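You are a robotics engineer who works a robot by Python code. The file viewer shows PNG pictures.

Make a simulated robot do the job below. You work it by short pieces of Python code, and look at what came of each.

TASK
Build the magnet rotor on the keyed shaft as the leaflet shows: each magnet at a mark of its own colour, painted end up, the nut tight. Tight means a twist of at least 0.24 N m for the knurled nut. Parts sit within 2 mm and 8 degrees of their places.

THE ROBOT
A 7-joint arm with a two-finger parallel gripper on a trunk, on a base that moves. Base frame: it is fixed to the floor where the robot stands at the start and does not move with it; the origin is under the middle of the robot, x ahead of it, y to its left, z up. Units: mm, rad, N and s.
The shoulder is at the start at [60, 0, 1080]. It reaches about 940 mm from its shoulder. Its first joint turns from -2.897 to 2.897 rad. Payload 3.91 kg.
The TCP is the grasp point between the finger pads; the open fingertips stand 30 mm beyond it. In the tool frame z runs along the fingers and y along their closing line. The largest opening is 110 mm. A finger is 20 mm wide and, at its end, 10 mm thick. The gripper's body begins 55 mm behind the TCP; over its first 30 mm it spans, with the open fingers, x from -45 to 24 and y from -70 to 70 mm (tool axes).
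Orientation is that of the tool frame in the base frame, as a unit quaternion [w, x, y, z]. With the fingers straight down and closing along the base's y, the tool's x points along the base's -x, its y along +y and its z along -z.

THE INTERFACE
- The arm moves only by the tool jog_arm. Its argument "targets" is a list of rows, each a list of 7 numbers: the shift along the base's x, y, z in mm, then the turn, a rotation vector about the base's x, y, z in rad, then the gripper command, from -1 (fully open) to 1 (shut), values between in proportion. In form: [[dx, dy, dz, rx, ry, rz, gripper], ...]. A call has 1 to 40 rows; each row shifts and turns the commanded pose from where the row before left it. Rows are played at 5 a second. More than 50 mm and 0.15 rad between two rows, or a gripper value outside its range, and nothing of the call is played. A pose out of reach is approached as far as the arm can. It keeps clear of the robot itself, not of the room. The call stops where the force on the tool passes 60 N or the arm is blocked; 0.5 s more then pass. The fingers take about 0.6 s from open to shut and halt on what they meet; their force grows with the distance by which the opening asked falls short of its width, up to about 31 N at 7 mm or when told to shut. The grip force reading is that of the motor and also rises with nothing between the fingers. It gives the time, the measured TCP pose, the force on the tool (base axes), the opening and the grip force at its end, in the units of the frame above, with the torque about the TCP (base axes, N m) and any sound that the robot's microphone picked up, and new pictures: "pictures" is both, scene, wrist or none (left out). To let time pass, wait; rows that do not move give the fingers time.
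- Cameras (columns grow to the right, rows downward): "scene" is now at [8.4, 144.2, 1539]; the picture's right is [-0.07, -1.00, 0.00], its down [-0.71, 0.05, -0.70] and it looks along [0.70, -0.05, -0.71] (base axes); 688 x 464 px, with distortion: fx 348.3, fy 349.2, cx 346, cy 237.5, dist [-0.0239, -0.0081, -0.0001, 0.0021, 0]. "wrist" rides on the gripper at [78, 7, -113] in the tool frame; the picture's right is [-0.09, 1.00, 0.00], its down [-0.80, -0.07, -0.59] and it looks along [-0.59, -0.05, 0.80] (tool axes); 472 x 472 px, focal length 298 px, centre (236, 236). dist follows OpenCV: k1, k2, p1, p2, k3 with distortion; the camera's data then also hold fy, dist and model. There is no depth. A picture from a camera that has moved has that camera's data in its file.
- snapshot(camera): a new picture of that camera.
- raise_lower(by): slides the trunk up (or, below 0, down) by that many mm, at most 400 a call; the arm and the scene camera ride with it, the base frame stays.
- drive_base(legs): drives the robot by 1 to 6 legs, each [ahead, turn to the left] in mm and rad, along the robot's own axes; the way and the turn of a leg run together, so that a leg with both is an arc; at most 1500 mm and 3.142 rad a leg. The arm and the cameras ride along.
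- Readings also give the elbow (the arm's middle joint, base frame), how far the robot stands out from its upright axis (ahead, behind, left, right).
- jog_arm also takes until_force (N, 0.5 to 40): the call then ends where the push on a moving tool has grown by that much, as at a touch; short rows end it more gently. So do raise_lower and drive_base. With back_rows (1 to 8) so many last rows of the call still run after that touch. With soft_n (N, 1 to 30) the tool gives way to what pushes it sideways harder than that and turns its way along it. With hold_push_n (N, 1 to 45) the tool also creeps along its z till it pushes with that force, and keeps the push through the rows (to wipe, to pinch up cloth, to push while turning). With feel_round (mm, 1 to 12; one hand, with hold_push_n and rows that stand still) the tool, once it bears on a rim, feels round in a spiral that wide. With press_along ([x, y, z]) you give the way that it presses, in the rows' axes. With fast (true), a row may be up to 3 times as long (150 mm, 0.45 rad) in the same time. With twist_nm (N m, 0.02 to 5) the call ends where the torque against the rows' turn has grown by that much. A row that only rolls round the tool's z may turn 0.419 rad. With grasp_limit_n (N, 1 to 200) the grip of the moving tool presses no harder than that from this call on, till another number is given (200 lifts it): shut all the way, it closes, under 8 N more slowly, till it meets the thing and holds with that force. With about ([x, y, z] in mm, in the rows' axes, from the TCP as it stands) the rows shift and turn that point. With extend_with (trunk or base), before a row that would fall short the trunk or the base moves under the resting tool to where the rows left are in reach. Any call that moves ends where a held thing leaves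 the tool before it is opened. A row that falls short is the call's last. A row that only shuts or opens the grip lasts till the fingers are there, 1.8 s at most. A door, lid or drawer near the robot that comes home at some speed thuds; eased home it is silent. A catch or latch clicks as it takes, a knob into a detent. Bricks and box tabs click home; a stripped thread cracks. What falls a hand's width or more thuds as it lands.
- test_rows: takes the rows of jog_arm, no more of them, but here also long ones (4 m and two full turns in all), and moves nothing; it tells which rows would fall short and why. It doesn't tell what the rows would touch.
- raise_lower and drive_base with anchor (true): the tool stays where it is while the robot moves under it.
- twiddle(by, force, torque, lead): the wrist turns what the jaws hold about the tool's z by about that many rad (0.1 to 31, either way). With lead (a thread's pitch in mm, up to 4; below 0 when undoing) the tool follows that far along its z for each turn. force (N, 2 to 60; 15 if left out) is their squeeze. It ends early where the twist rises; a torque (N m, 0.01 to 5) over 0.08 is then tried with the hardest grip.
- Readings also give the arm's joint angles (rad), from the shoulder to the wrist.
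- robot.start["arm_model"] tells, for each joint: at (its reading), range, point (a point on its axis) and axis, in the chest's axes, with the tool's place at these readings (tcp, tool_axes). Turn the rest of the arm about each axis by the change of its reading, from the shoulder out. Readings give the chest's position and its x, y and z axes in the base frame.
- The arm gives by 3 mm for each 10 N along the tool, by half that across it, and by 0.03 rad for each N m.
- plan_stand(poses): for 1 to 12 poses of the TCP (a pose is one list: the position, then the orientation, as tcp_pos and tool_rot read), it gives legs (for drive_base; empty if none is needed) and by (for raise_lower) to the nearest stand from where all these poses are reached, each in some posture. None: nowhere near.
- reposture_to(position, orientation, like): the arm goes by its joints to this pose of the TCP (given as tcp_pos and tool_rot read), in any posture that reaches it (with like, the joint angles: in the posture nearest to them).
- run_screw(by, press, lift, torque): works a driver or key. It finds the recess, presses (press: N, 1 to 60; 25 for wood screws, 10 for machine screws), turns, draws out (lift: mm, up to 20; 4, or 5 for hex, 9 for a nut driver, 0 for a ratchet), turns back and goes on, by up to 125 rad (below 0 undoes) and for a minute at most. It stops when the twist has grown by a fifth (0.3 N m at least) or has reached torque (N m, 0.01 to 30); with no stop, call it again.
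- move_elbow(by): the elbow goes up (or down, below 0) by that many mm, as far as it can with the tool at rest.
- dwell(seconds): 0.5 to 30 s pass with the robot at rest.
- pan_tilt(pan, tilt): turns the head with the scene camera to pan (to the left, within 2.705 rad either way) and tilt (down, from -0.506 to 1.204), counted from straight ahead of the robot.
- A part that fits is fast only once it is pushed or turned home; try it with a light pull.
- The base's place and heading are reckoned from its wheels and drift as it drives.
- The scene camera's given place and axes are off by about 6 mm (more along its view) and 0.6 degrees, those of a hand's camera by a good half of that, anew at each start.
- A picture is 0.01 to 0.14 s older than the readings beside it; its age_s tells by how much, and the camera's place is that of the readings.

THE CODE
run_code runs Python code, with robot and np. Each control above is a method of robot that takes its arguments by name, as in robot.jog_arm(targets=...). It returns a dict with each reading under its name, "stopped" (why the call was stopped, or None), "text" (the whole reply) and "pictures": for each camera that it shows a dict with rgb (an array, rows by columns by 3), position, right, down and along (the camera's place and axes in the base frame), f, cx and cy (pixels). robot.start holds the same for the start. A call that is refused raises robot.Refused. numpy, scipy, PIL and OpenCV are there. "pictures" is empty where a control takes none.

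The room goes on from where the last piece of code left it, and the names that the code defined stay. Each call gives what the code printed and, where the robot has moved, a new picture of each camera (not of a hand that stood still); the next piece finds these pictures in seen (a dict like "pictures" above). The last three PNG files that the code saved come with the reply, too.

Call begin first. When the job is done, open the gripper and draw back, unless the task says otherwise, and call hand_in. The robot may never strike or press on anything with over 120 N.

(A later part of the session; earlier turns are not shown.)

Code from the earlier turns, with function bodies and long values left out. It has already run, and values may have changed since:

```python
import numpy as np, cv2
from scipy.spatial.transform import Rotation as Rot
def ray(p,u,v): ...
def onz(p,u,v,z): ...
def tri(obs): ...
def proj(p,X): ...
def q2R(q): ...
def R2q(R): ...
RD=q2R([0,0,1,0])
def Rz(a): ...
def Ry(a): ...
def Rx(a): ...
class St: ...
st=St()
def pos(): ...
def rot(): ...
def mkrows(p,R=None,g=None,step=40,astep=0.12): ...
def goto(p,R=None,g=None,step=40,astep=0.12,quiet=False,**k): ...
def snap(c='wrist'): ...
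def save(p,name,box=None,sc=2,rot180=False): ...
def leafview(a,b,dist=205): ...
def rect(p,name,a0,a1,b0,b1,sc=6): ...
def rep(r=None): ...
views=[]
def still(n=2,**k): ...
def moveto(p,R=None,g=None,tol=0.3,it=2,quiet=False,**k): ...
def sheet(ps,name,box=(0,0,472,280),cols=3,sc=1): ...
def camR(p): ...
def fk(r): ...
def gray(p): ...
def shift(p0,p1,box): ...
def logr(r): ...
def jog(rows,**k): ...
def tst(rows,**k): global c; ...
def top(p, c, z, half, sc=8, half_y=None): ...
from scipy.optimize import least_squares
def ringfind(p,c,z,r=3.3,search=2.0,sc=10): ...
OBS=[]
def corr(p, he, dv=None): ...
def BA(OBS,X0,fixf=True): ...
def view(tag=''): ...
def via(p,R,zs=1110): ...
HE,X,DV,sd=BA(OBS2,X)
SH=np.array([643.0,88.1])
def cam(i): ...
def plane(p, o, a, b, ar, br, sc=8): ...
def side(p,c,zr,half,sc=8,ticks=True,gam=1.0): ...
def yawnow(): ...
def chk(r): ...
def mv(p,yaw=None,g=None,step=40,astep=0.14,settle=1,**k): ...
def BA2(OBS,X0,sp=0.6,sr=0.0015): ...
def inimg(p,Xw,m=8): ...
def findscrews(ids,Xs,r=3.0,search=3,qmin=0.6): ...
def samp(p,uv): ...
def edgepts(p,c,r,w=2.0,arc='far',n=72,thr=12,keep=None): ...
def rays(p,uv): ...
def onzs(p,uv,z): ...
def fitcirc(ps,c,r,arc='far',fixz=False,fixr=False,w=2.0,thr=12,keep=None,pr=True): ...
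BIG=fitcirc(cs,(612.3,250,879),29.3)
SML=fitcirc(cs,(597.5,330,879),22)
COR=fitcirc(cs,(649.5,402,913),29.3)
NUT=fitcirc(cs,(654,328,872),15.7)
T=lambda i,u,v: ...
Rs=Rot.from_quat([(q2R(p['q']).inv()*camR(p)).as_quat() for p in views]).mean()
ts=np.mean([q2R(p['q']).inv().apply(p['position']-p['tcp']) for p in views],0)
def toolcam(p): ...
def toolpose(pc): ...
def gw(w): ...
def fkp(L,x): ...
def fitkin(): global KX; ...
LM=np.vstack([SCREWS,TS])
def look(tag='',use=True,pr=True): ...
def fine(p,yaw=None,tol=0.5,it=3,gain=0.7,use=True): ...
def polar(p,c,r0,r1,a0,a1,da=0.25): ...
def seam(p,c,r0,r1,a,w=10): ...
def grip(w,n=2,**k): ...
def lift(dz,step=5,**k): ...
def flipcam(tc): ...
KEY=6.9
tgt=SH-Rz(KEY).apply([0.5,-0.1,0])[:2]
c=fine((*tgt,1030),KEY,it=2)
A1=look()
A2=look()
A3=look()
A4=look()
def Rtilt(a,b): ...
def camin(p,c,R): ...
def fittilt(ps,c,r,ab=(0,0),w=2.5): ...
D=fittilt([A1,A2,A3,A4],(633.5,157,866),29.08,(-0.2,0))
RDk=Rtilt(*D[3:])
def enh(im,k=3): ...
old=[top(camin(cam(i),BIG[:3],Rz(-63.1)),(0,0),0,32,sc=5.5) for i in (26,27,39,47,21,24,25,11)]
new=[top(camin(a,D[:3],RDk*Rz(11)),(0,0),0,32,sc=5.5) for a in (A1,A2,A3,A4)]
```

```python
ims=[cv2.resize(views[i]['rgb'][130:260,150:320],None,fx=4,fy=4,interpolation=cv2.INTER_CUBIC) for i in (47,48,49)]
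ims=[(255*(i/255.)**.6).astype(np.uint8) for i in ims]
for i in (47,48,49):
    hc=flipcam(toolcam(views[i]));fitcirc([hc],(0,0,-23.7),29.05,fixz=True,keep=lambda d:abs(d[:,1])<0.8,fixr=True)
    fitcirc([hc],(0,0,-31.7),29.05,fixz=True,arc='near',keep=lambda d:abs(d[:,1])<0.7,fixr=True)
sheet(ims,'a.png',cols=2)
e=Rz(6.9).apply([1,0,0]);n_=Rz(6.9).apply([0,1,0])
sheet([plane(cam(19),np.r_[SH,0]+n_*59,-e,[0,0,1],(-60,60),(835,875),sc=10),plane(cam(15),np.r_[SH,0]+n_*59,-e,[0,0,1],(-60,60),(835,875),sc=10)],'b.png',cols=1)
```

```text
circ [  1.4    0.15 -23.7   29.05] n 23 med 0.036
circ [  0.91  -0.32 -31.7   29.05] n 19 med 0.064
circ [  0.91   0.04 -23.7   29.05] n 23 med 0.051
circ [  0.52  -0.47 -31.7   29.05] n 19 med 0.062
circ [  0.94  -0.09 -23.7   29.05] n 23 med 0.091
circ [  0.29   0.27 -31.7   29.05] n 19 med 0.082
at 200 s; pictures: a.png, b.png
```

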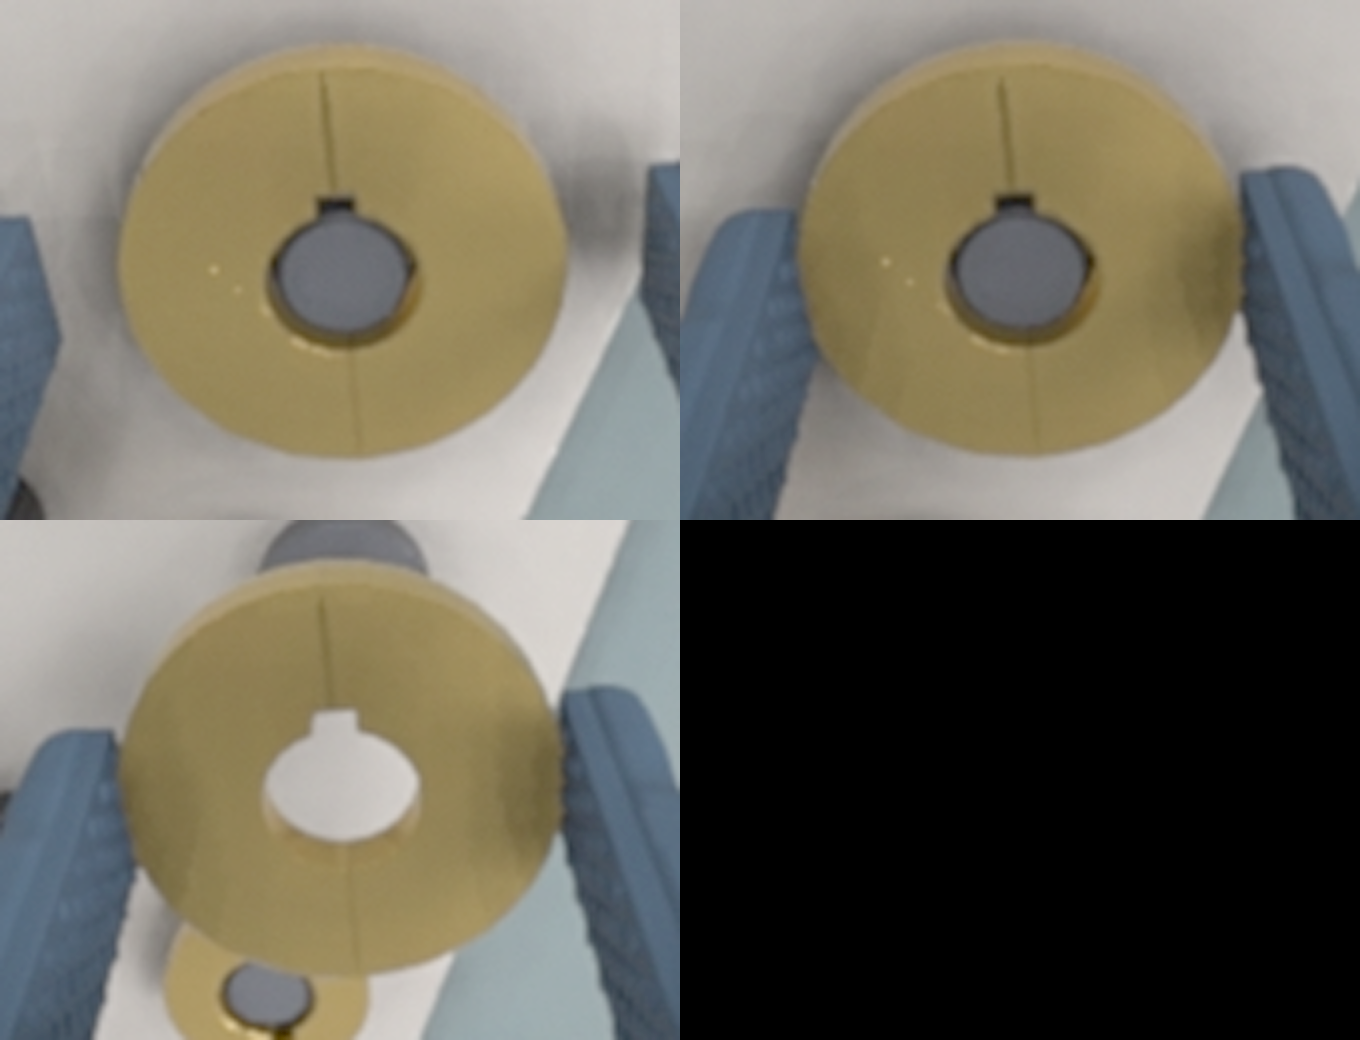

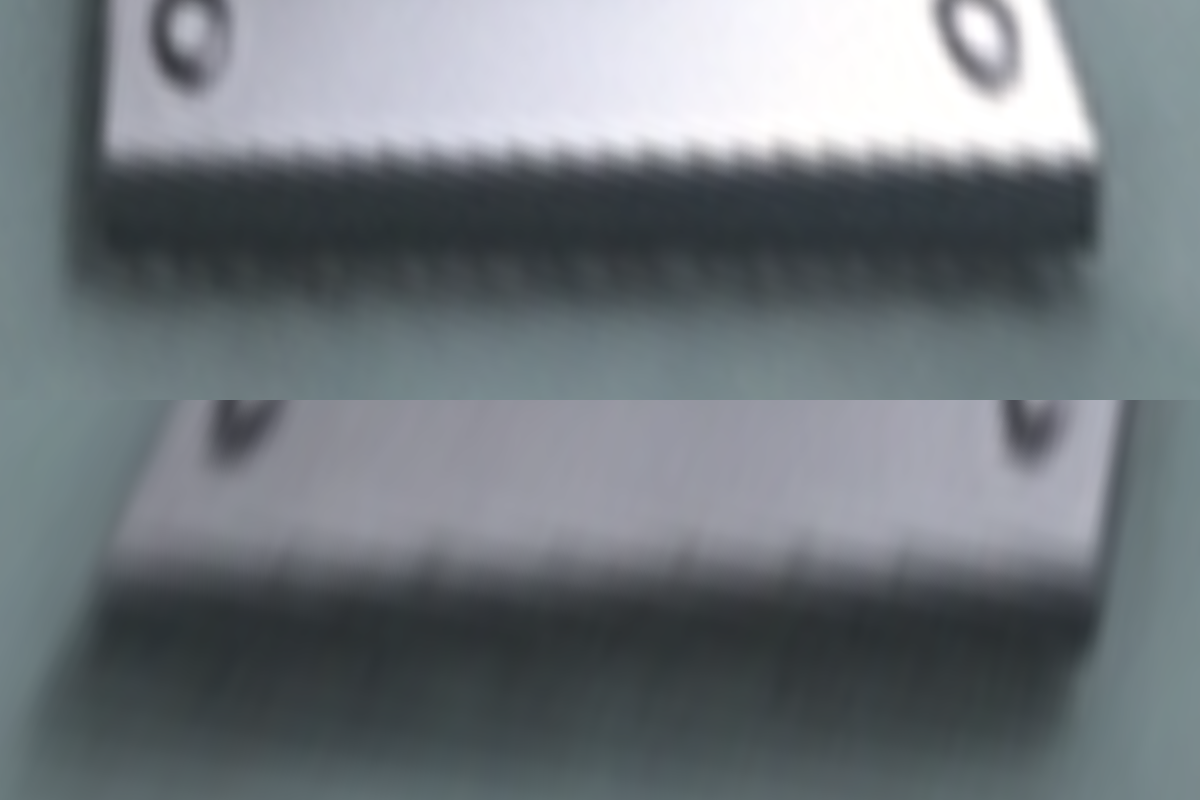

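```python
mv((560,175,1030),-83.1);grip(2,3)
mv((545,168,900),-83.1,step=25);c=look()
r=lift(-12,3,until_force=2);rep()
r=lift(-14,0.7,until_force=2);rep();still(3);rep();c=look()
lift(30,10);rep()
```

```text
look 54 tool [546.29 164.3  900.79] ZYX [-83.25   0.07   0.06] screws 3
t 205.1 pos [545.9, 164.7, 888.3] eul [-83.27   0.09   0.08] F [0.8, 0.9, 0.4] T [0.04, 0.01, -0.01] w 0.0 gf 23.9 stop None {}
t 208.7 pos [545.3, 166.1, 880.2] eul [-83.27   0.    -0.  ] F [-0.3, 0.4, 0.5] T [-0.04, 0.02, 0.0] w 0.0 gf 23.8 stop stopped in row 15: the force on the tool changed by as much as was asked; the commanded pose now lies on the row's line, as far along as the tool got {'stopped in row 15': "the force on the tool changed by as much as was asked; the commanded pose now lies on the row's line, as far along as the tool got"}
t 209.3 pos [545.3, 166.1, 880.2] eul [-83.27   0.09   0.08] F [-0.2, 0.1, 0.4] T [-0.03, -0.02, 0.02] w 0.0 gf 24.3 stop None {'mean force': [0.24, 0.21, 0.25]}
look 55 tool [545.14 163.34 877.71] ZYX [-83.27   0.03   0.01] screws 2
t 210.3 pos [545.3, 165.2, 910.9] eul [-83.35  -0.23   0.26] F [0.0, 0.3, 0.6] T [0.0, 0.02, 0.0] w 0.0 gf 24.0 stop None {}
at 210 s; pictures: scene, wrist
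```

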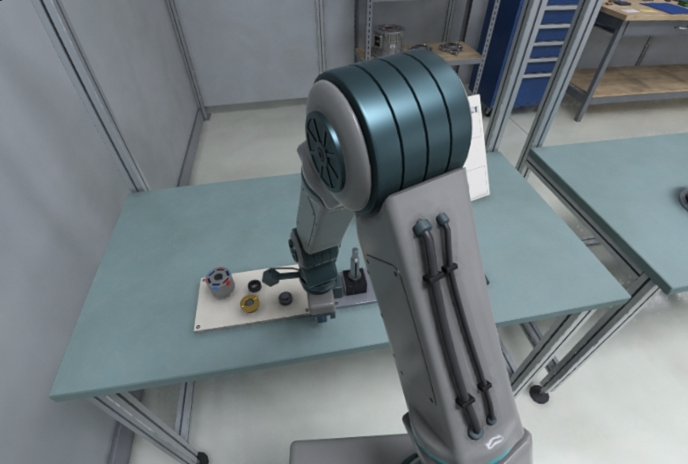

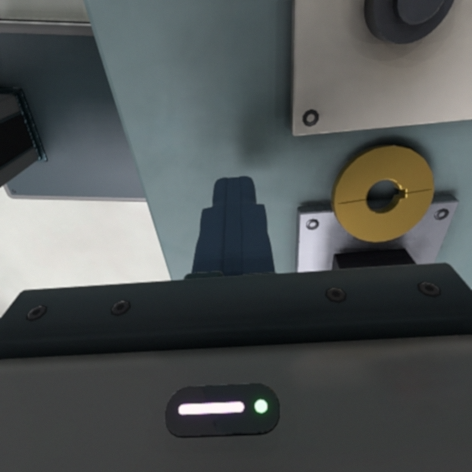

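```python
for i in range(47,56):
    p=views[i];l={'joint angles':p['j'],'chest position':p['chest'],'chest axes':p['chestax']}
    t,Rr=toolpose(cam(i));t0,_=toolpose(corr(p,HE));f,Rf=fkp([l],KX)
    ob=findscrews([i],LM,search=2,qmin=0.72)
    print(i,'tcp-est',p['tcp']-t,'cam-est',t0-t,'fk-est',f[0]-t,[(k,np.round(proj(cam(i),LM[k])[0]-uv,1).tolist()) for _,k,uv in ob])
print(st.r['joint angles'],st.r['elbow'],st.r['chest position'],st.r['robot x, y, heading'])
```

```text
47 tcp-est [0.44 0.96 1.04] cam-est [-0.51 -0.29  0.76] fk-est [ 1.    0.25 -0.78] [(4, [-0.1, 0.3]), (6, [0.1, -0.1])]
48 tcp-est [0.49 0.89 0.99] cam-est [-0.45 -0.34  0.67] fk-est [ 0.81  0.24 -1.01] [(4, [-0.1, 0.1]), (6, [-0.1, -0.2])]
49 tcp-est [0.79 1.08 0.41] cam-est [-0.4   0.53 -0.28] fk-est [ 1.32 -0.24 -0.62] [(4, [0.0, 0.1]), (6, [0.1, -0.2])]
50 tcp-est [1.12 0.83 0.28] cam-est [-0.17 -0.06  0.09] fk-est [ 1.11  0.67 -0.3 ] [(0, [-0.0, 1.5]), (4, [0.5, -0.1]), (6, [-0.1, -0.5])]
51 tcp-est [ 0.34  0.44 -1.21] cam-est [-0.34  0.23  1.03] fk-est [ 0.32  0.65 -0.35] [(0, [0.2, 0.1]), (2, [0.3, 0.0]), (3, [0.0, -0.1]), (4, [-1.0, -0.6]), (6, [-1.2, 0.1])]
52 tcp-est [-0.27 -0.51  0.74] cam-est [-1.24  0.46  0.44] fk-est [ 1.03 -0.21 -0.31] [(0, [0.2, 0.1]), (2, [0.2, 0.0]), (3, [0.2, 0.1]), (4, [-1.1, -0.5]), (6, [-1.2, -0.0])]
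53 tcp-est [-0.91  1.16  1.36] cam-est [-0.52  1.23  2.74] fk-est [0.82 0.56 1.04] [(0, [0.4, -0.2]), (1, [0.4, -0.0]), (2, [0.1, -0.3]), (3, [0.0, -0.0]), (4, [-1.0, 0.3]), (6, [-0.3, 1.0])]
54 tcp-est [0.11 0.9  1.21] cam-est [0.34 1.43 1.43] fk-est [1.31 1.03 0.39] [(0, [0.1, -0.1]), (2, [0.3, -0.4]), (4, [-0.8, 1.7])]
55 tcp-est [0.16 2.76 2.49] cam-est [-0.45  2.13  2.62] fk-est [1.16 2.5  1.89] [(2, [1.1, -0.6]), (4, [-0.2, 0.3])]
[-0.51, 0.45, -0.079, 2.227, 0.079, 0.464, 1.822] [368.9, 92.7, 1411.5] [131.8, -0.4, 1084.8] [133.2, -3.6, -0.003]
at 210 s; pictures: none, as the robot has not moved
```

```python
from scipy.sparse import lil_matrix
def prior(p):
    # fused tool pose from the three sources
    Rc=camR(p)*Rs.inv();t0=p['position']-Rc.apply(ts)
    if 'chest' in p:
        f,Rf=fkp([{'joint angles':p['j'],'chest position':p['chest'],'chest axes':p['chestax']}],KX)
        t=(t0/.45**2+p['tcp']/.65**2+f[0]/.8**2)/(1/.45**2+1/.65**2+1/.8**2)
        R=Rot.from_quat([Rc.as_quat(),Rf[0].as_quat(),q2R(p['q']).as_quat()]).mean([2,1,1])
    else:
        t=(t0/.45**2+p['tcp']/.65**2)/(1/.45**2+1/.65**2);R=Rot.from_quat([Rc.as_quat(),q2R(p['q']).as_quat()]).mean([2,1])
    return t,R
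def jointBA(ids,LM0,he0):
    ob=findscrews(ids,LM0,search=2.5,qmin=0.72);ids=sorted({o[0] for o in ob});ix={i:n for n,i in enumerate(ids)}
    PR=[prior(views[i]) for i in ids];T0=np.array([a for a,b in PR]);R0=Rot.from_quat([b.as_quat() for a,b in PR])
    vi=np.array([ix[o[0]] for o in ob]);ki=np.array([o[1] for o in ob]);uv=np.array([o[2] for o in ob]);nL=len(LM0);f0=views[0]['f']
    def res(x):
        he=x[:7];L=x[7:7+3*nL].reshape(-1,3);dv=x[7+3*nL:].reshape(-1,6)
        R=Rot.from_rotvec(dv[:,3:])*R0;Rc=R*Rs*Rot.from_rotvec(he[3:6]);P=T0+dv[:,:3]+R.apply(ts+Rs.apply(he[:3]))
        Y=Rc[vi].inv().apply(L[ki]-P[vi]);e=Y[:,:2]/Y[:,2:]*f0*(1+he[6])+236-uv
        return np.concatenate([e.ravel()/0.15,he[:3]/3,he[3:6]/.007,[he[6]/1e-5],(dv[:,:3]/.45).ravel(),(dv[:,3:]/.001).ravel()])
    s=least_squares(res,np.r_[he0,LM0.ravel(),np.zeros(6*len(ids))],loss='soft_l1',x_scale='jac')
    sd=np.sqrt(np.diag(np.linalg.inv(s.jac.T@s.jac)))
    he=s.x[:7];dv=s.x[7+3*nL:].reshape(-1,6)
    print('he',he[:3],np.degrees(he[3:6]),'sd',sd[:3],np.degrees(sd[3:6]),'rms',np.sqrt(np.mean(s.fun[:2*len(ob)]**2))*.15,'dv sd',dv[:,:3].std(0),np.degrees(dv[:,3:].std(0)),len(ob))
    poses={i:(T0[n]+dv[n,:3],Rot.from_rotvec(dv[n,3:])*R0[n]) for n,i in enumerate(ids)}
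    return he,s.x[7:7+3*nL].reshape(-1,3),poses,dict(zip(ids,dv))
he2,LM2,POSE,dvs=jointBA(range(len(views)),LM,HE)
print(LM2,LM2-LM,LM2[:4].mean(0));print({i:np.round(dvs[i][:3],1).tolist() for i in dvs if i>38})
```

```text
he [0.3  0.41 2.39] [-0.33  0.14  0.07] sd [0.17 0.31 0.35] [0.04 0.04 0.04] rms 0.05894450832729456 dv sd [0.36 0.3  0.32] [0.01 0.01 0.03] 189
[[677.48 143.82 860.64]
 [689.72  42.67 860.82]
 [596.09 133.97 860.7 ]
 [608.35  32.77 860.87]
 [582.83 200.82 860.44]
 [684.45 457.24 860.66]
 [713.89 216.74 860.35]
 [553.27 441.5  860.55]] [[-0.34 -0.11 -0.22]
 [-0.38  0.44 -0.16]
 [ 0.11 -0.06 -0.19]
 [ 0.06  0.46 -0.07]
 [ 0.81  0.81  0.02]
 [-0.03 -0.64 -0.16]
 [-0.22  1.12  0.03]
 [ 0.51 -0.56 -0.12]] [642.91  88.31 860.76]
{39: [-0.1, -0.4, 0.4], 40: [0.0, -0.1, 0.4], 41: [0.3, -0.1, -0.1], 42: [-0.1, -0.5, 0.5], 43: [0.3, 0.3, -0.4], 44: [0.0, 0.5, -0.1], 45: [-0.3, 0.2, -0.2], 46: [-0.2, 0.4, -0.4], 47: [0.7, 0.2, -0.2], 48: [0.7, 0.2, -0.1], 49: [0.3, -0.2, 0.0], 50: [-0.3, -0.0, 0.2], 51: [-0.2, -0.4, 0.4], 52: [0.5, -0.2, 0.1], 53: [0.3, -0.2, -0.4], 54: [-0.0, -0.5, -0.5], 55: [0.3, -0.4, -0.2]}
at 210 s; pictures: none, as the robot has not moved
```

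```python
HE=he2.copy();HE[6]=0;LM=LM2.copy()
RTC=Rs*Rot.from_rotvec(HE[3:6]);TTC=ts+Rs.apply(HE[:3]);print(TTC)
for i in range(len(views)):
    t,R=POSE[i] if i in POSE else prior(views[i])
    pc=corr(views[i],HE);DV[i]=np.r_[t+R.apply(TTC)-pc['position'],(R*RTC*camR(pc).inv()).as_rotvec()]
cs=[cam(i) for i in range(21,30)]
BIG=fitcirc(cs,BIG[:3],29.1);SML=fitcirc(cs,SML[:3],21.5);COR=fitcirc(cs,COR[:3],29);NUT=fitcirc(cs,NUT[:3],15.9)
PEG=fitcirc([cam(i) for i in range(50,54)],(612.3,250.2,878),8.1,w=1.5,thr=4)
print('shaft top',tri([(cam(i),*uv) for i,k,uv in OBS if k==4]))
print('collar');fitcirc([cam(i) for i in range(0,21)],(643,88.2,904.5),15,arc='all',w=1.5)
SH=LM[:4,:2].mean(0);d=(LM[0]-LM[1]+LM[2]-LM[3]);print(SH,np.degrees(np.arctan2(-d[0],d[1])))
DA=[cam(i) for i in (50,51,52,53,54,55)]
D=fittilt(DA,D[:3],29.0,D[3:]);RDk=Rtilt(*D[3:])
print([ (seam(camin(a,D[:3],RDk),(0,0,0),15,26,11),seam(camin(a,D[:3],RDk),(0,0,0),13,26,191)) for a in DA])
sheet([enh(top(camin(a,D[:3],RDk*Rz(11)),(0,0),0,32,sc=7),5) for a in DA],'a.png',cols=3)
```

```text
[  76.96    7.09 -111.5 ]
circ [613.01 250.76 880.01  28.92] n 295 med 0.161
circ [598.22 329.77 880.09  21.44] n 341 med 0.145
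circ [649.87 401.61 912.32  28.92] n 234 med 0.114
circ [653.71 327.78 870.83  15.8 ] n 327 med 0.107
circ [612.95 250.62 877.23   8.24] n 145 med 0.147
shaft top (array([642.75,  88.29, 990.03]), [0.32, 0.32, 0.22, 0.2, 0.2, 0.08, 0.44, 0.4])
collar
circ [642.86  88.19 904.5   15.31] n 1289 med 0.213
[642.91  88.31] 6.905367247705565
tilt circ [632.96 158.29 865.05] [-15.92  -2.49] med 0.12284002310822828 214
[(11.1, 191.46), (11.01, 191.8), (10.84, 191.89), (10.94, 192.14), (10.53, 192.56), (10.65, 192.81)]
at 210 s; pictures: a.png
```

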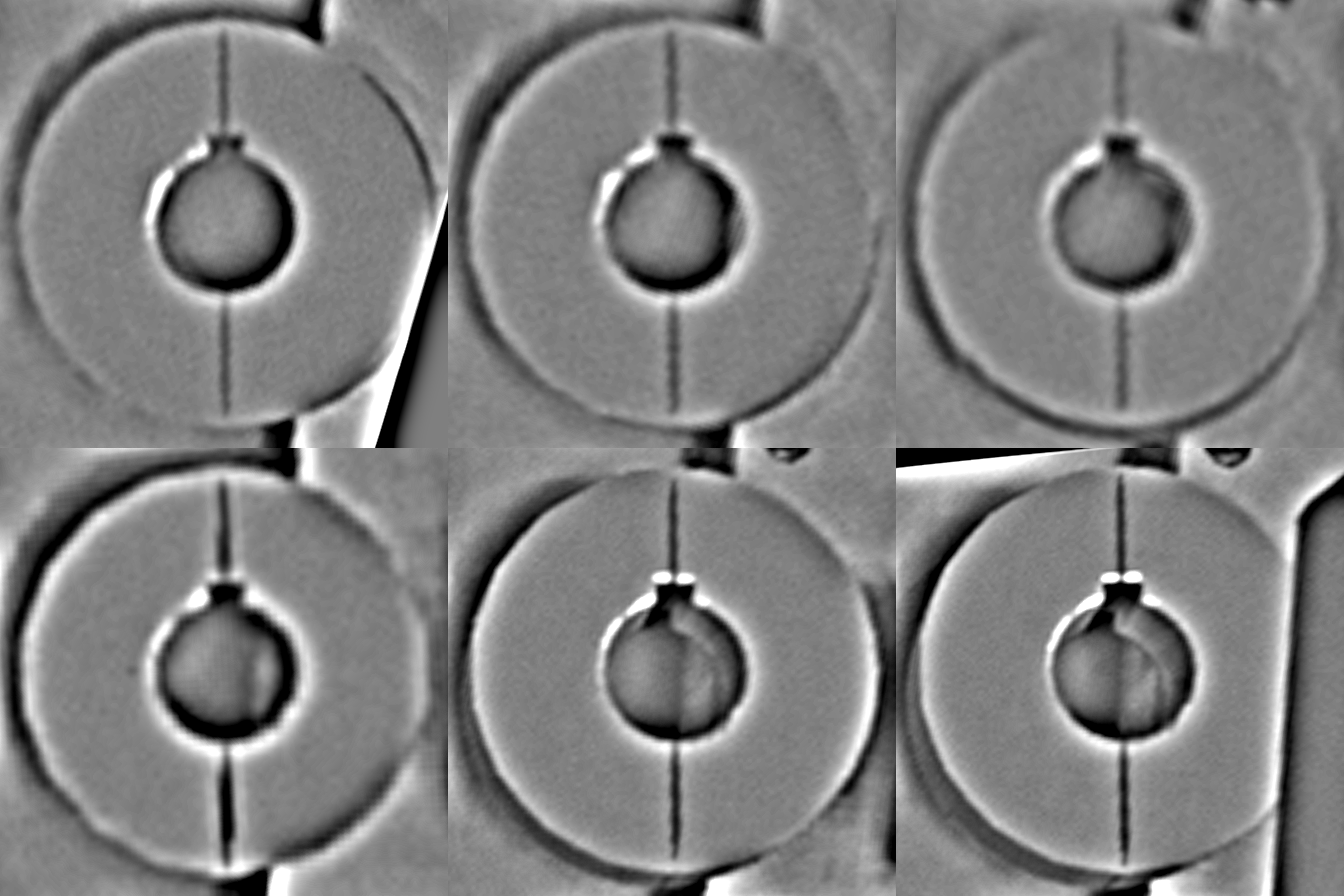

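```python
SH=np.array([642.85,88.27])
def finep(p,R,tol=0.5,it=3,gain=0.7):
    p=np.array(p,float)
    for k in range(it+1):
        c=look(pr=False);e=p-c['t'];er=(R*c['R'].inv()).as_rotvec()
        if k==it or (np.linalg.norm(e[:2])<tol and abs(e[2])<1.6*tol and np.linalg.norm(er)<0.005): break
        gk=1.0 if np.linalg.norm(e)>2 else gain
        chk(jog([list(e*gk)+list(er*(1 if np.linalg.norm(er)>0.006 else .6))+[st.g],[0]*6+[st.g]]))
    print('fine',c['i'],'tool',c['t'],'err',-e,'ZYX',c['eul'],'its',k)
    return c
Rg=Rot.from_rotvec(e*np.radians(-5))*Rz(-83.1)*RD
tz=Rg.apply([0,0,1]);print(tz)
tip=np.r_[SH,0]+n_*71.7+e*(-1.4)+[0,0,851.8];Pg=tip-30*tz;print(Pg)
mv((545,168,1040),-83.1);grip(72,3)
chk(goto(Pg-tz*160,Rg))
chk(goto(Pg-tz*90,Rg,step=10,until_force=3));c=finep(Pg-tz*90,Rg,it=1)
S=snap('scene');save(S,'a.png',box=(240,150,420,330),sc=5)
```

```text
[ 0.01 -0.09 -1.  ]
[632.53 161.88 881.69]
t 213.8 pos [631.7, 172.5, 1041.2] eul [-83.29  -0.6   -4.67] F [-0.5, 0.3, -0.7] T [0.03, 0.01, 0.0] w 72.2 gf 0.0 stop None {}
t 217.0 pos [635.1, 172.7, 971.8] eul [-83.21  -0.64  -5.32] F [0.6, 0.8, -0.9] T [0.01, 0.0, 0.01] w 72.2 gf 0.1 stop None {}
fine 57 tool [630.83 169.86 970.12] err [-0.76  0.19 -1.22] ZYX [-83.28  -4.83   0.09] its 1
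at 218 s; pictures: scene, wrist, a.png
```

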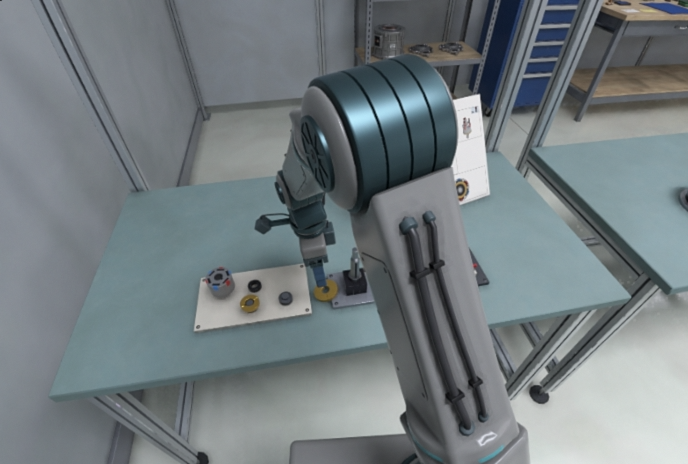

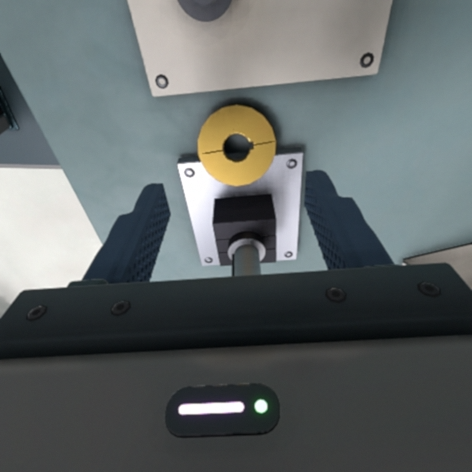

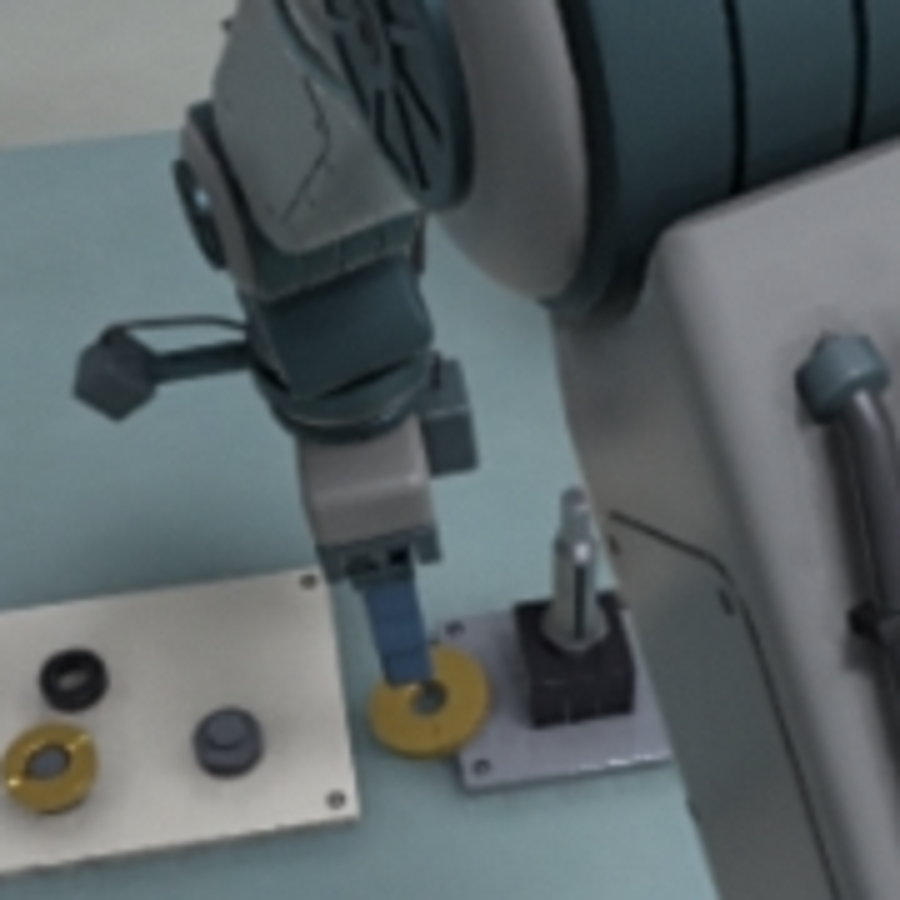

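```python
def line(d,rv=(0,0,0),step=5,astep=0.05,settle=1,ease=False,**k):
    d=np.array(d,float);rv=np.array(rv,float)
    n=int(max(1,np.ceil(np.linalg.norm(d)/step),np.ceil(np.linalg.norm(rv)/astep)))
    w=np.ones(n)
    if ease:
        n+=3;w=np.minimum(1,np.minimum(np.arange(1,n+1),np.arange(n,0,-1))/4)
    w=w/w.sum()
    rows=[list(d*a)+list(rv*a)+[st.g] for a in w]+[[0]*6+[st.g]]*settle
    while rows:
        m=min(40,len(rows));r=jog(rows[:m],**k)
        st.yaw+=np.degrees(sum(x[5] for x in rows[:m]));rows=rows[m:]
        if r['stopped'] or any('reach' in kk for kk in r): break
    return r
chk(line(Pg-tz*25-c['t'],step=5,until_force=3));c=finep(Pg-tz*25,Rg,it=2)
chk(line(Pg-tz*12-c['t'],step=3,until_force=3));c=finep(Pg-tz*12,Rg,it=2)
r=line(Pg-c['t'],step=1,until_force=2);rep();c=look();print(c['t']-Pg)
save(c,'a.png',box=(106,90,366,290),sc=4)
```

```text
fine 60 tool [631.81 163.49 906.89] err [-0.46 -0.55  0.3 ] ZYX [-82.77  -4.82   0.12] its 2
fine 63 tool [632.39 163.04 892.97] err [-0.02  0.12 -0.67] ZYX [-83.24  -4.81   0.16] its 2
t 227.1 pos [633.4, 163.0, 884.7] eul [-83.21  -0.77  -4.83] F [-0.2, 0.6, 0.8] T [0.01, 0.01, -0.01] w 72.2 gf 0.1 stop None {}
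look 64 tool [632.68 163.09 883.97] ZYX [-83.28  -4.85   0.1 ] screws 2
[0.15 1.21 2.28]
at 227 s; pictures: scene, wrist, a.png
```

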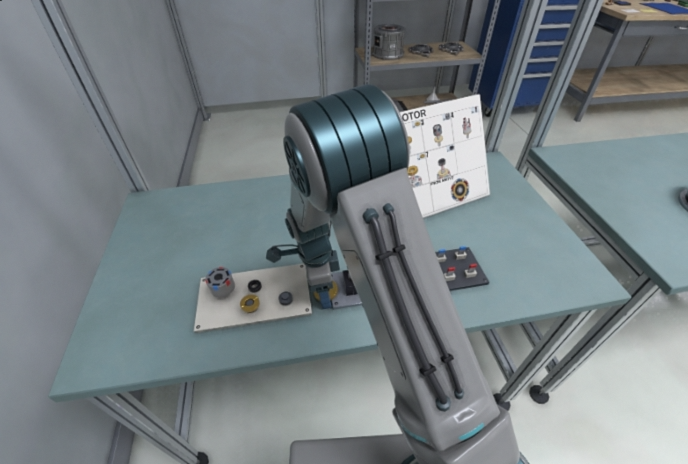

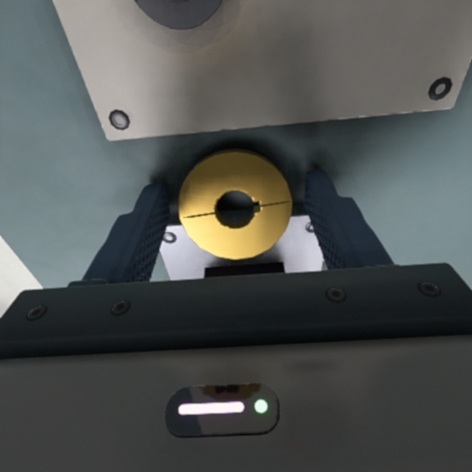

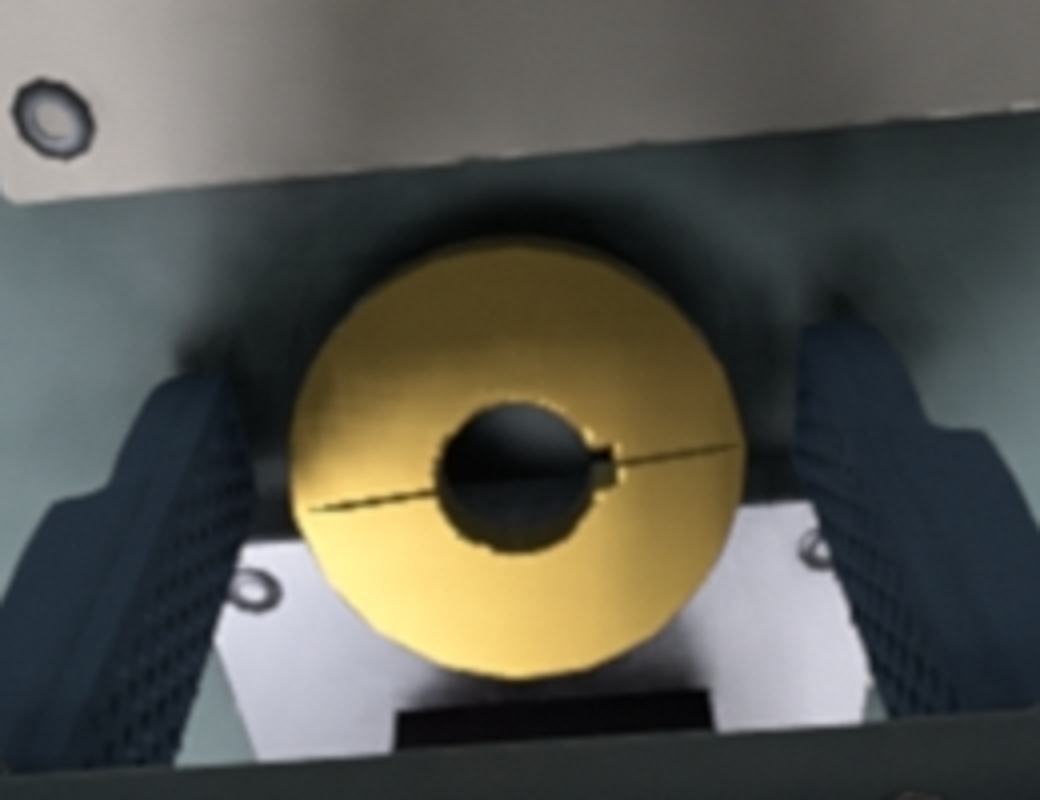

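```python
r=line([-0.1,-1.0,-2.0],step=0.7,until_force=2);rep();c=look();print(c['t']-Pg)
grip(62,2)
r=jog([[0]*6+[1]]*6,grasp_limit_n=16);rep()
cg=look()
r=line([0,1,8],step=1.5,settle=3);rep();c1=look()
r=line([0,0,22],step=3,settle=3,ease=True);rep();c2=look()
ims=[cv2.resize(a['rgb'][130:280,150:320],None,fx=3,fy=3,interpolation=cv2.INTER_CUBIC) for a in (cg,c1,c2)]
sheet([(255*(i/255.)**.6).astype(np.uint8) for i in ims],'a.png',cols=3)
```

```text
t 228.3 pos [633.6, 162.5, 881.4] eul [-83.21  -0.77  -4.83] F [0.9, -0.2, 0.1] T [0.02, -0.03, 0.01] w 72.2 gf 0.1 stop None {}
look 65 tool [632.97 162.   881.03] ZYX [-83.26  -4.82   0.15] screws 2
[ 0.44  0.12 -0.66]
t 230.9 pos [633.5, 162.4, 881.1] eul [-83.21  -0.6   -4.68] F [0.7, -0.2, -0.5] T [-0.02, -0.02, 0.02] w 56.7 gf 14.9 stop None {'mean force': [-0.05, -0.22, -0.06]}
look 66 tool [632.96 161.79 880.67] ZYX [-83.26  -4.76   0.1 ] screws 2
t 232.8 pos [632.5, 163.8, 889.8] eul [-83.13  -0.62  -4.83] F [-0.2, -0.1, -0.5] T [-0.03, 0.0, 0.0] w 56.7 gf 14.1 stop None {'mean force': [-0.31, -0.29, -1.73]}
look 67 tool [632.15 162.57 889.15] ZYX [-83.21  -4.83   0.13] screws 2
t 235.7 pos [633.3, 164.0, 911.0] eul [-83.13  -0.62  -4.83] F [-0.3, -0.2, -0.6] T [0.03, -0.01, 0.03] w 56.7 gf 14.4 stop None {'mean force': [0.1, 0.04, -1.94]}
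look 68 tool [633.12 163.62 911.3 ] ZYX [-83.24  -4.86   0.05] screws 2
at 236 s; pictures: scene, wrist, a.png
```

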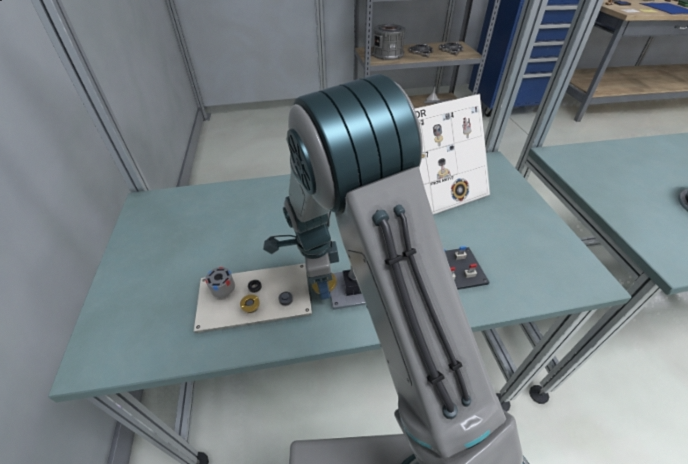

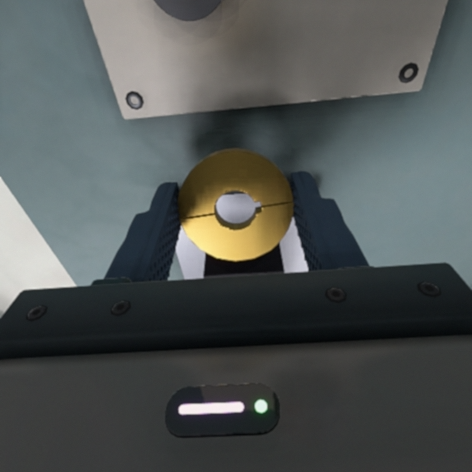

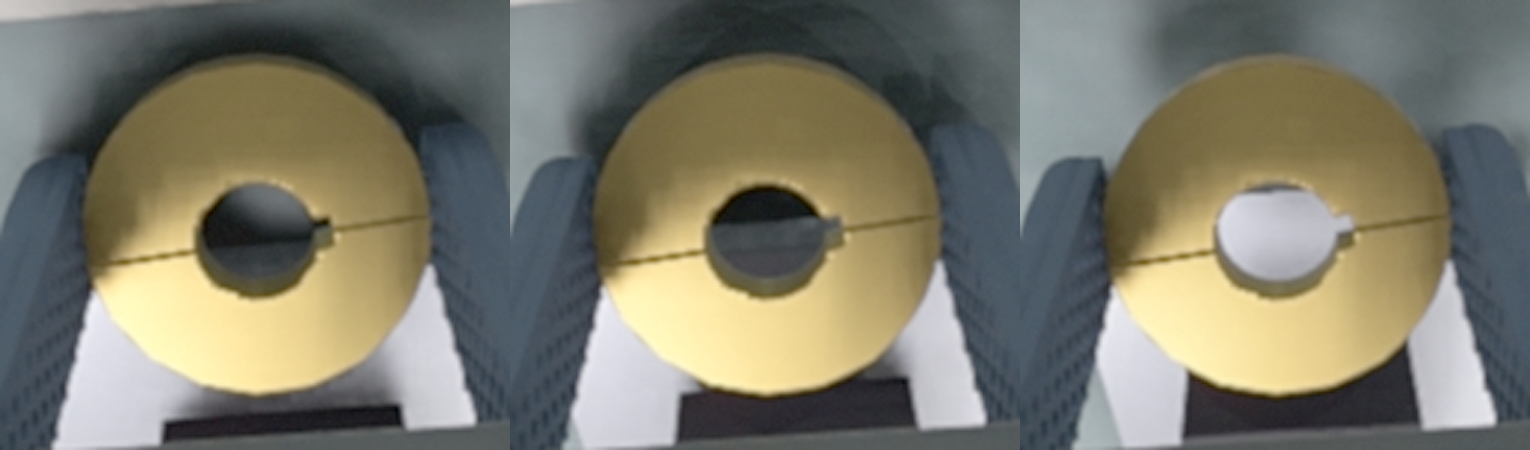

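```python
Rrel=cg['R'].inv()*Rot.from_rotvec(e*np.radians(-16))*Rz(11.4);prel=cg['R'].inv().apply(D[:3]-cg['t'])
print(prel,Rrel.apply([0,0,1]))
hc=camin(toolcam(c2),prel,Rrel);x=fitcirc([hc],(0,0,0),28.95,fixz=True,fixr=True,keep=lambda d:abs(d[:,0])<0.85)
prel=prel+Rrel.apply([x[0],x[1],0]);print(prel)
def toolfor(P,Rp,prel,Rrel):
    R=Rp*Rrel.inv();return np.array(P)-R.apply(prel),R
P1,R1=toolfor((612.97,250.68,900),Rz(11.4),prel,Rrel);print(P1,(R1*RD.inv()).as_euler('ZYX',degrees=True))
# first away from the shaft, then level
chk(line(np.r_[(P1-c2['t'])[:2],5],step=6,ease=True));c=look();rep()
chk(line(P1-c['t'],(R1*c['R'].inv()).as_rotvec(),step=3,astep=0.025,ease=True));c=finep(P1,R1,it=2);rep()
save(c,'a.png',box=(106,90,366,290),sc=4)
```

```text
[-2.17 -0.44 15.85] [ 0.19  0.   -0.98]
circ [ 0.48  0.12 -0.   28.95] n 25 med 0.053
[-2.01  0.03 15.88]
[613.05 249.56 915.97] [-83.26  11.24   0.06]
look 69 tool [613.04 248.58 916.23] ZYX [-83.18  -4.86   0.07] screws 1
t 239.7 pos [612.9, 249.3, 917.0] eul [-83.13  -0.62  -4.83] F [0.0, -0.1, -1.3] T [-0.01, 0.03, 0.03] w 56.7 gf 15.2 stop None {}
fine 72 tool [612.91 249.56 915.61] err [-0.14 -0.   -0.36] ZYX [-83.26  11.5   -0.  ] its 2
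t 244.0 pos [614.4, 249.5, 916.6] eul [-83.45   1.31  11.48] F [-0.4, 0.3, -1.5] T [-0.03, 0.02, -0.02] w 56.7 gf 14.3 stop None {}
at 244 s; pictures: scene, wrist, a.png
```

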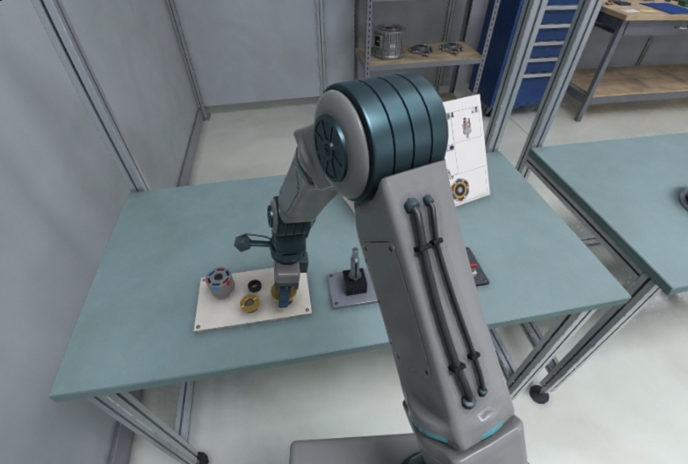

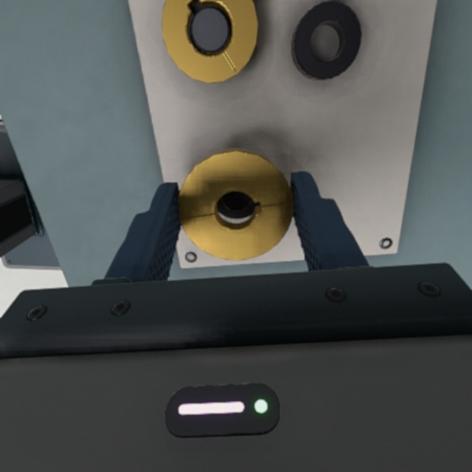

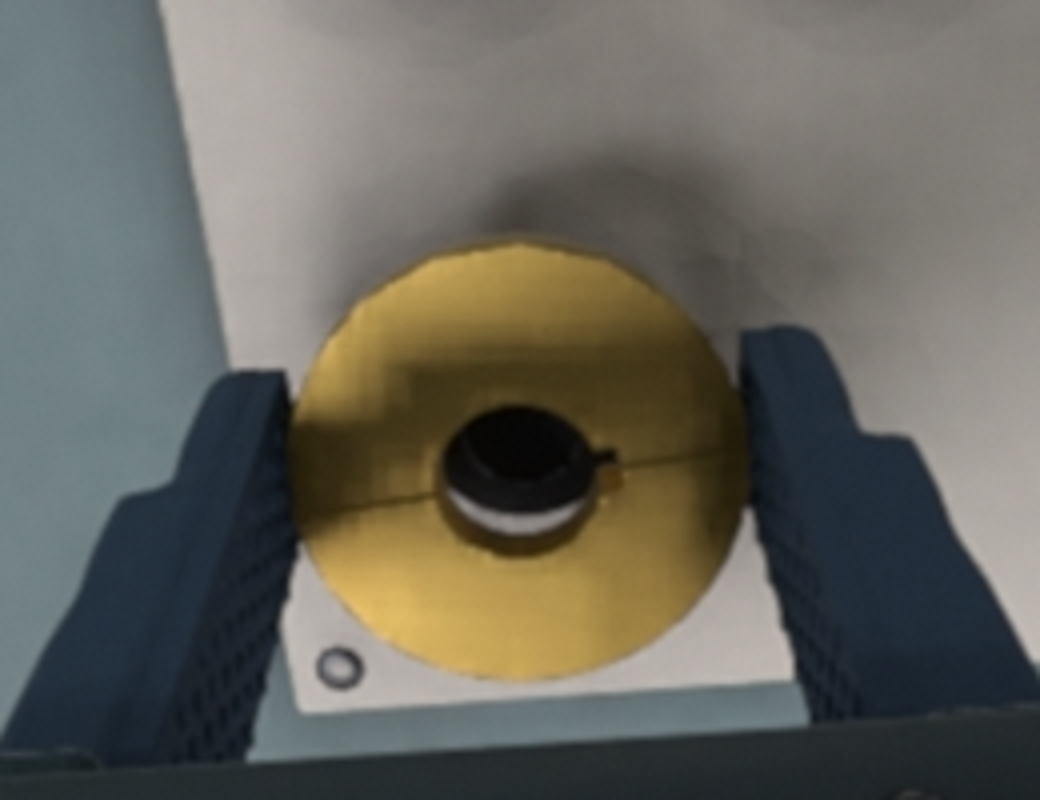

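```python
r=line([0,0,-12],step=2,until_force=2.5);rep()
r=line([0,0,-10],step=0.8,until_force=2.5);rep();c=look()
assert c['t'][2]<897.2
grip(72,3);rep()
chk(line([0,0,45],step=8));c=look()
chk(line([0,0,20],(Rz(-83.1)*RD*c['R'].inv()).as_rotvec(),step=8));B=[look()]
for p_,yaw in [((615,270,980),-20),((600,250,1000),20),((612,250,1000),90),((612,250,960),150),((612,250,930),185)]:
    mv(p_,yaw);B.append(look())
BIG2=fitcirc(B,BIG[:3],28.92)
print([ (seam(a,BIG2[:3],15,26,11),seam(a,BIG2[:3],13,26,191)) for a in B])
sheet([enh(top(camin(a,BIG2[:3],Rz(11)),(0,0),0,32,sc=7),5) for a in B],'a.png',cols=3)
```

```text
t 245.6 pos [611.5, 250.1, 904.5] eul [-83.45   1.31  11.48] F [0.4, 0.6, -1.6] T [-0.03, -0.01, -0.01] w 56.7 gf 14.1 stop None {}
t 248.5 pos [613.3, 250.9, 895.6] eul [-83.45   1.31  11.48] F [0.0, -0.9, -1.0] T [-0.02, -0.02, -0.02] w 56.7 gf 14.2 stop stopped in row 12: the force on the tool changed by as much as was asked; the commanded pose now lies on the row's line, as far along as the tool got {'stopped in row 12': "the force on the tool changed by as much as was asked; the commanded pose now lies on the row's line, as far along as the tool got"}
look 73 tool [612.11 251.01 895.98] ZYX [-83.26  11.55   0.02] screws 0
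t 249.5 pos [613.3, 251.1, 895.4] eul [-83.45   1.31  11.48] F [0.0, 0.4, 0.8] T [0.0, -0.04, 0.02] w 71.8 gf 0.0 stop None {'mean force': [-0.02, -0.04, -0.03]}
look 74 tool [612.18 250.91 941.31] ZYX [-83.3   11.43   0.01] screws 1
look 75 tool [612.81 250.08 961.21] ZYX [-82.99  -0.21   0.31] screws 3
look 76 tool [614.84 270.46 981.33] ZYX [-19.96  -0.02  -0.47] screws 4
look 77 tool [599.38 249.98 998.97] ZYX [20.46  0.15  0.08] screws 4
look 78 tool [ 612.4   250.1  1000.53] ZYX [89.88  0.2   0.11] screws 2
look 79 tool [611.06 249.88 959.69] ZYX [149.78  -0.42   0.01] screws 2
look 80 tool [612.82 249.93 929.66] ZYX [-175.04    0.05    0.02] screws 2
circ [612.4  251.97 879.97  28.86] n 228 med 0.135
[(10.79, 191.81), (11.24, 191.34), (10.99, 191.44), (11.02, 191.51), (11.34, 191.2), (10.77, 191.76)]
at 262 s; pictures: scene, wrist, a.png
```

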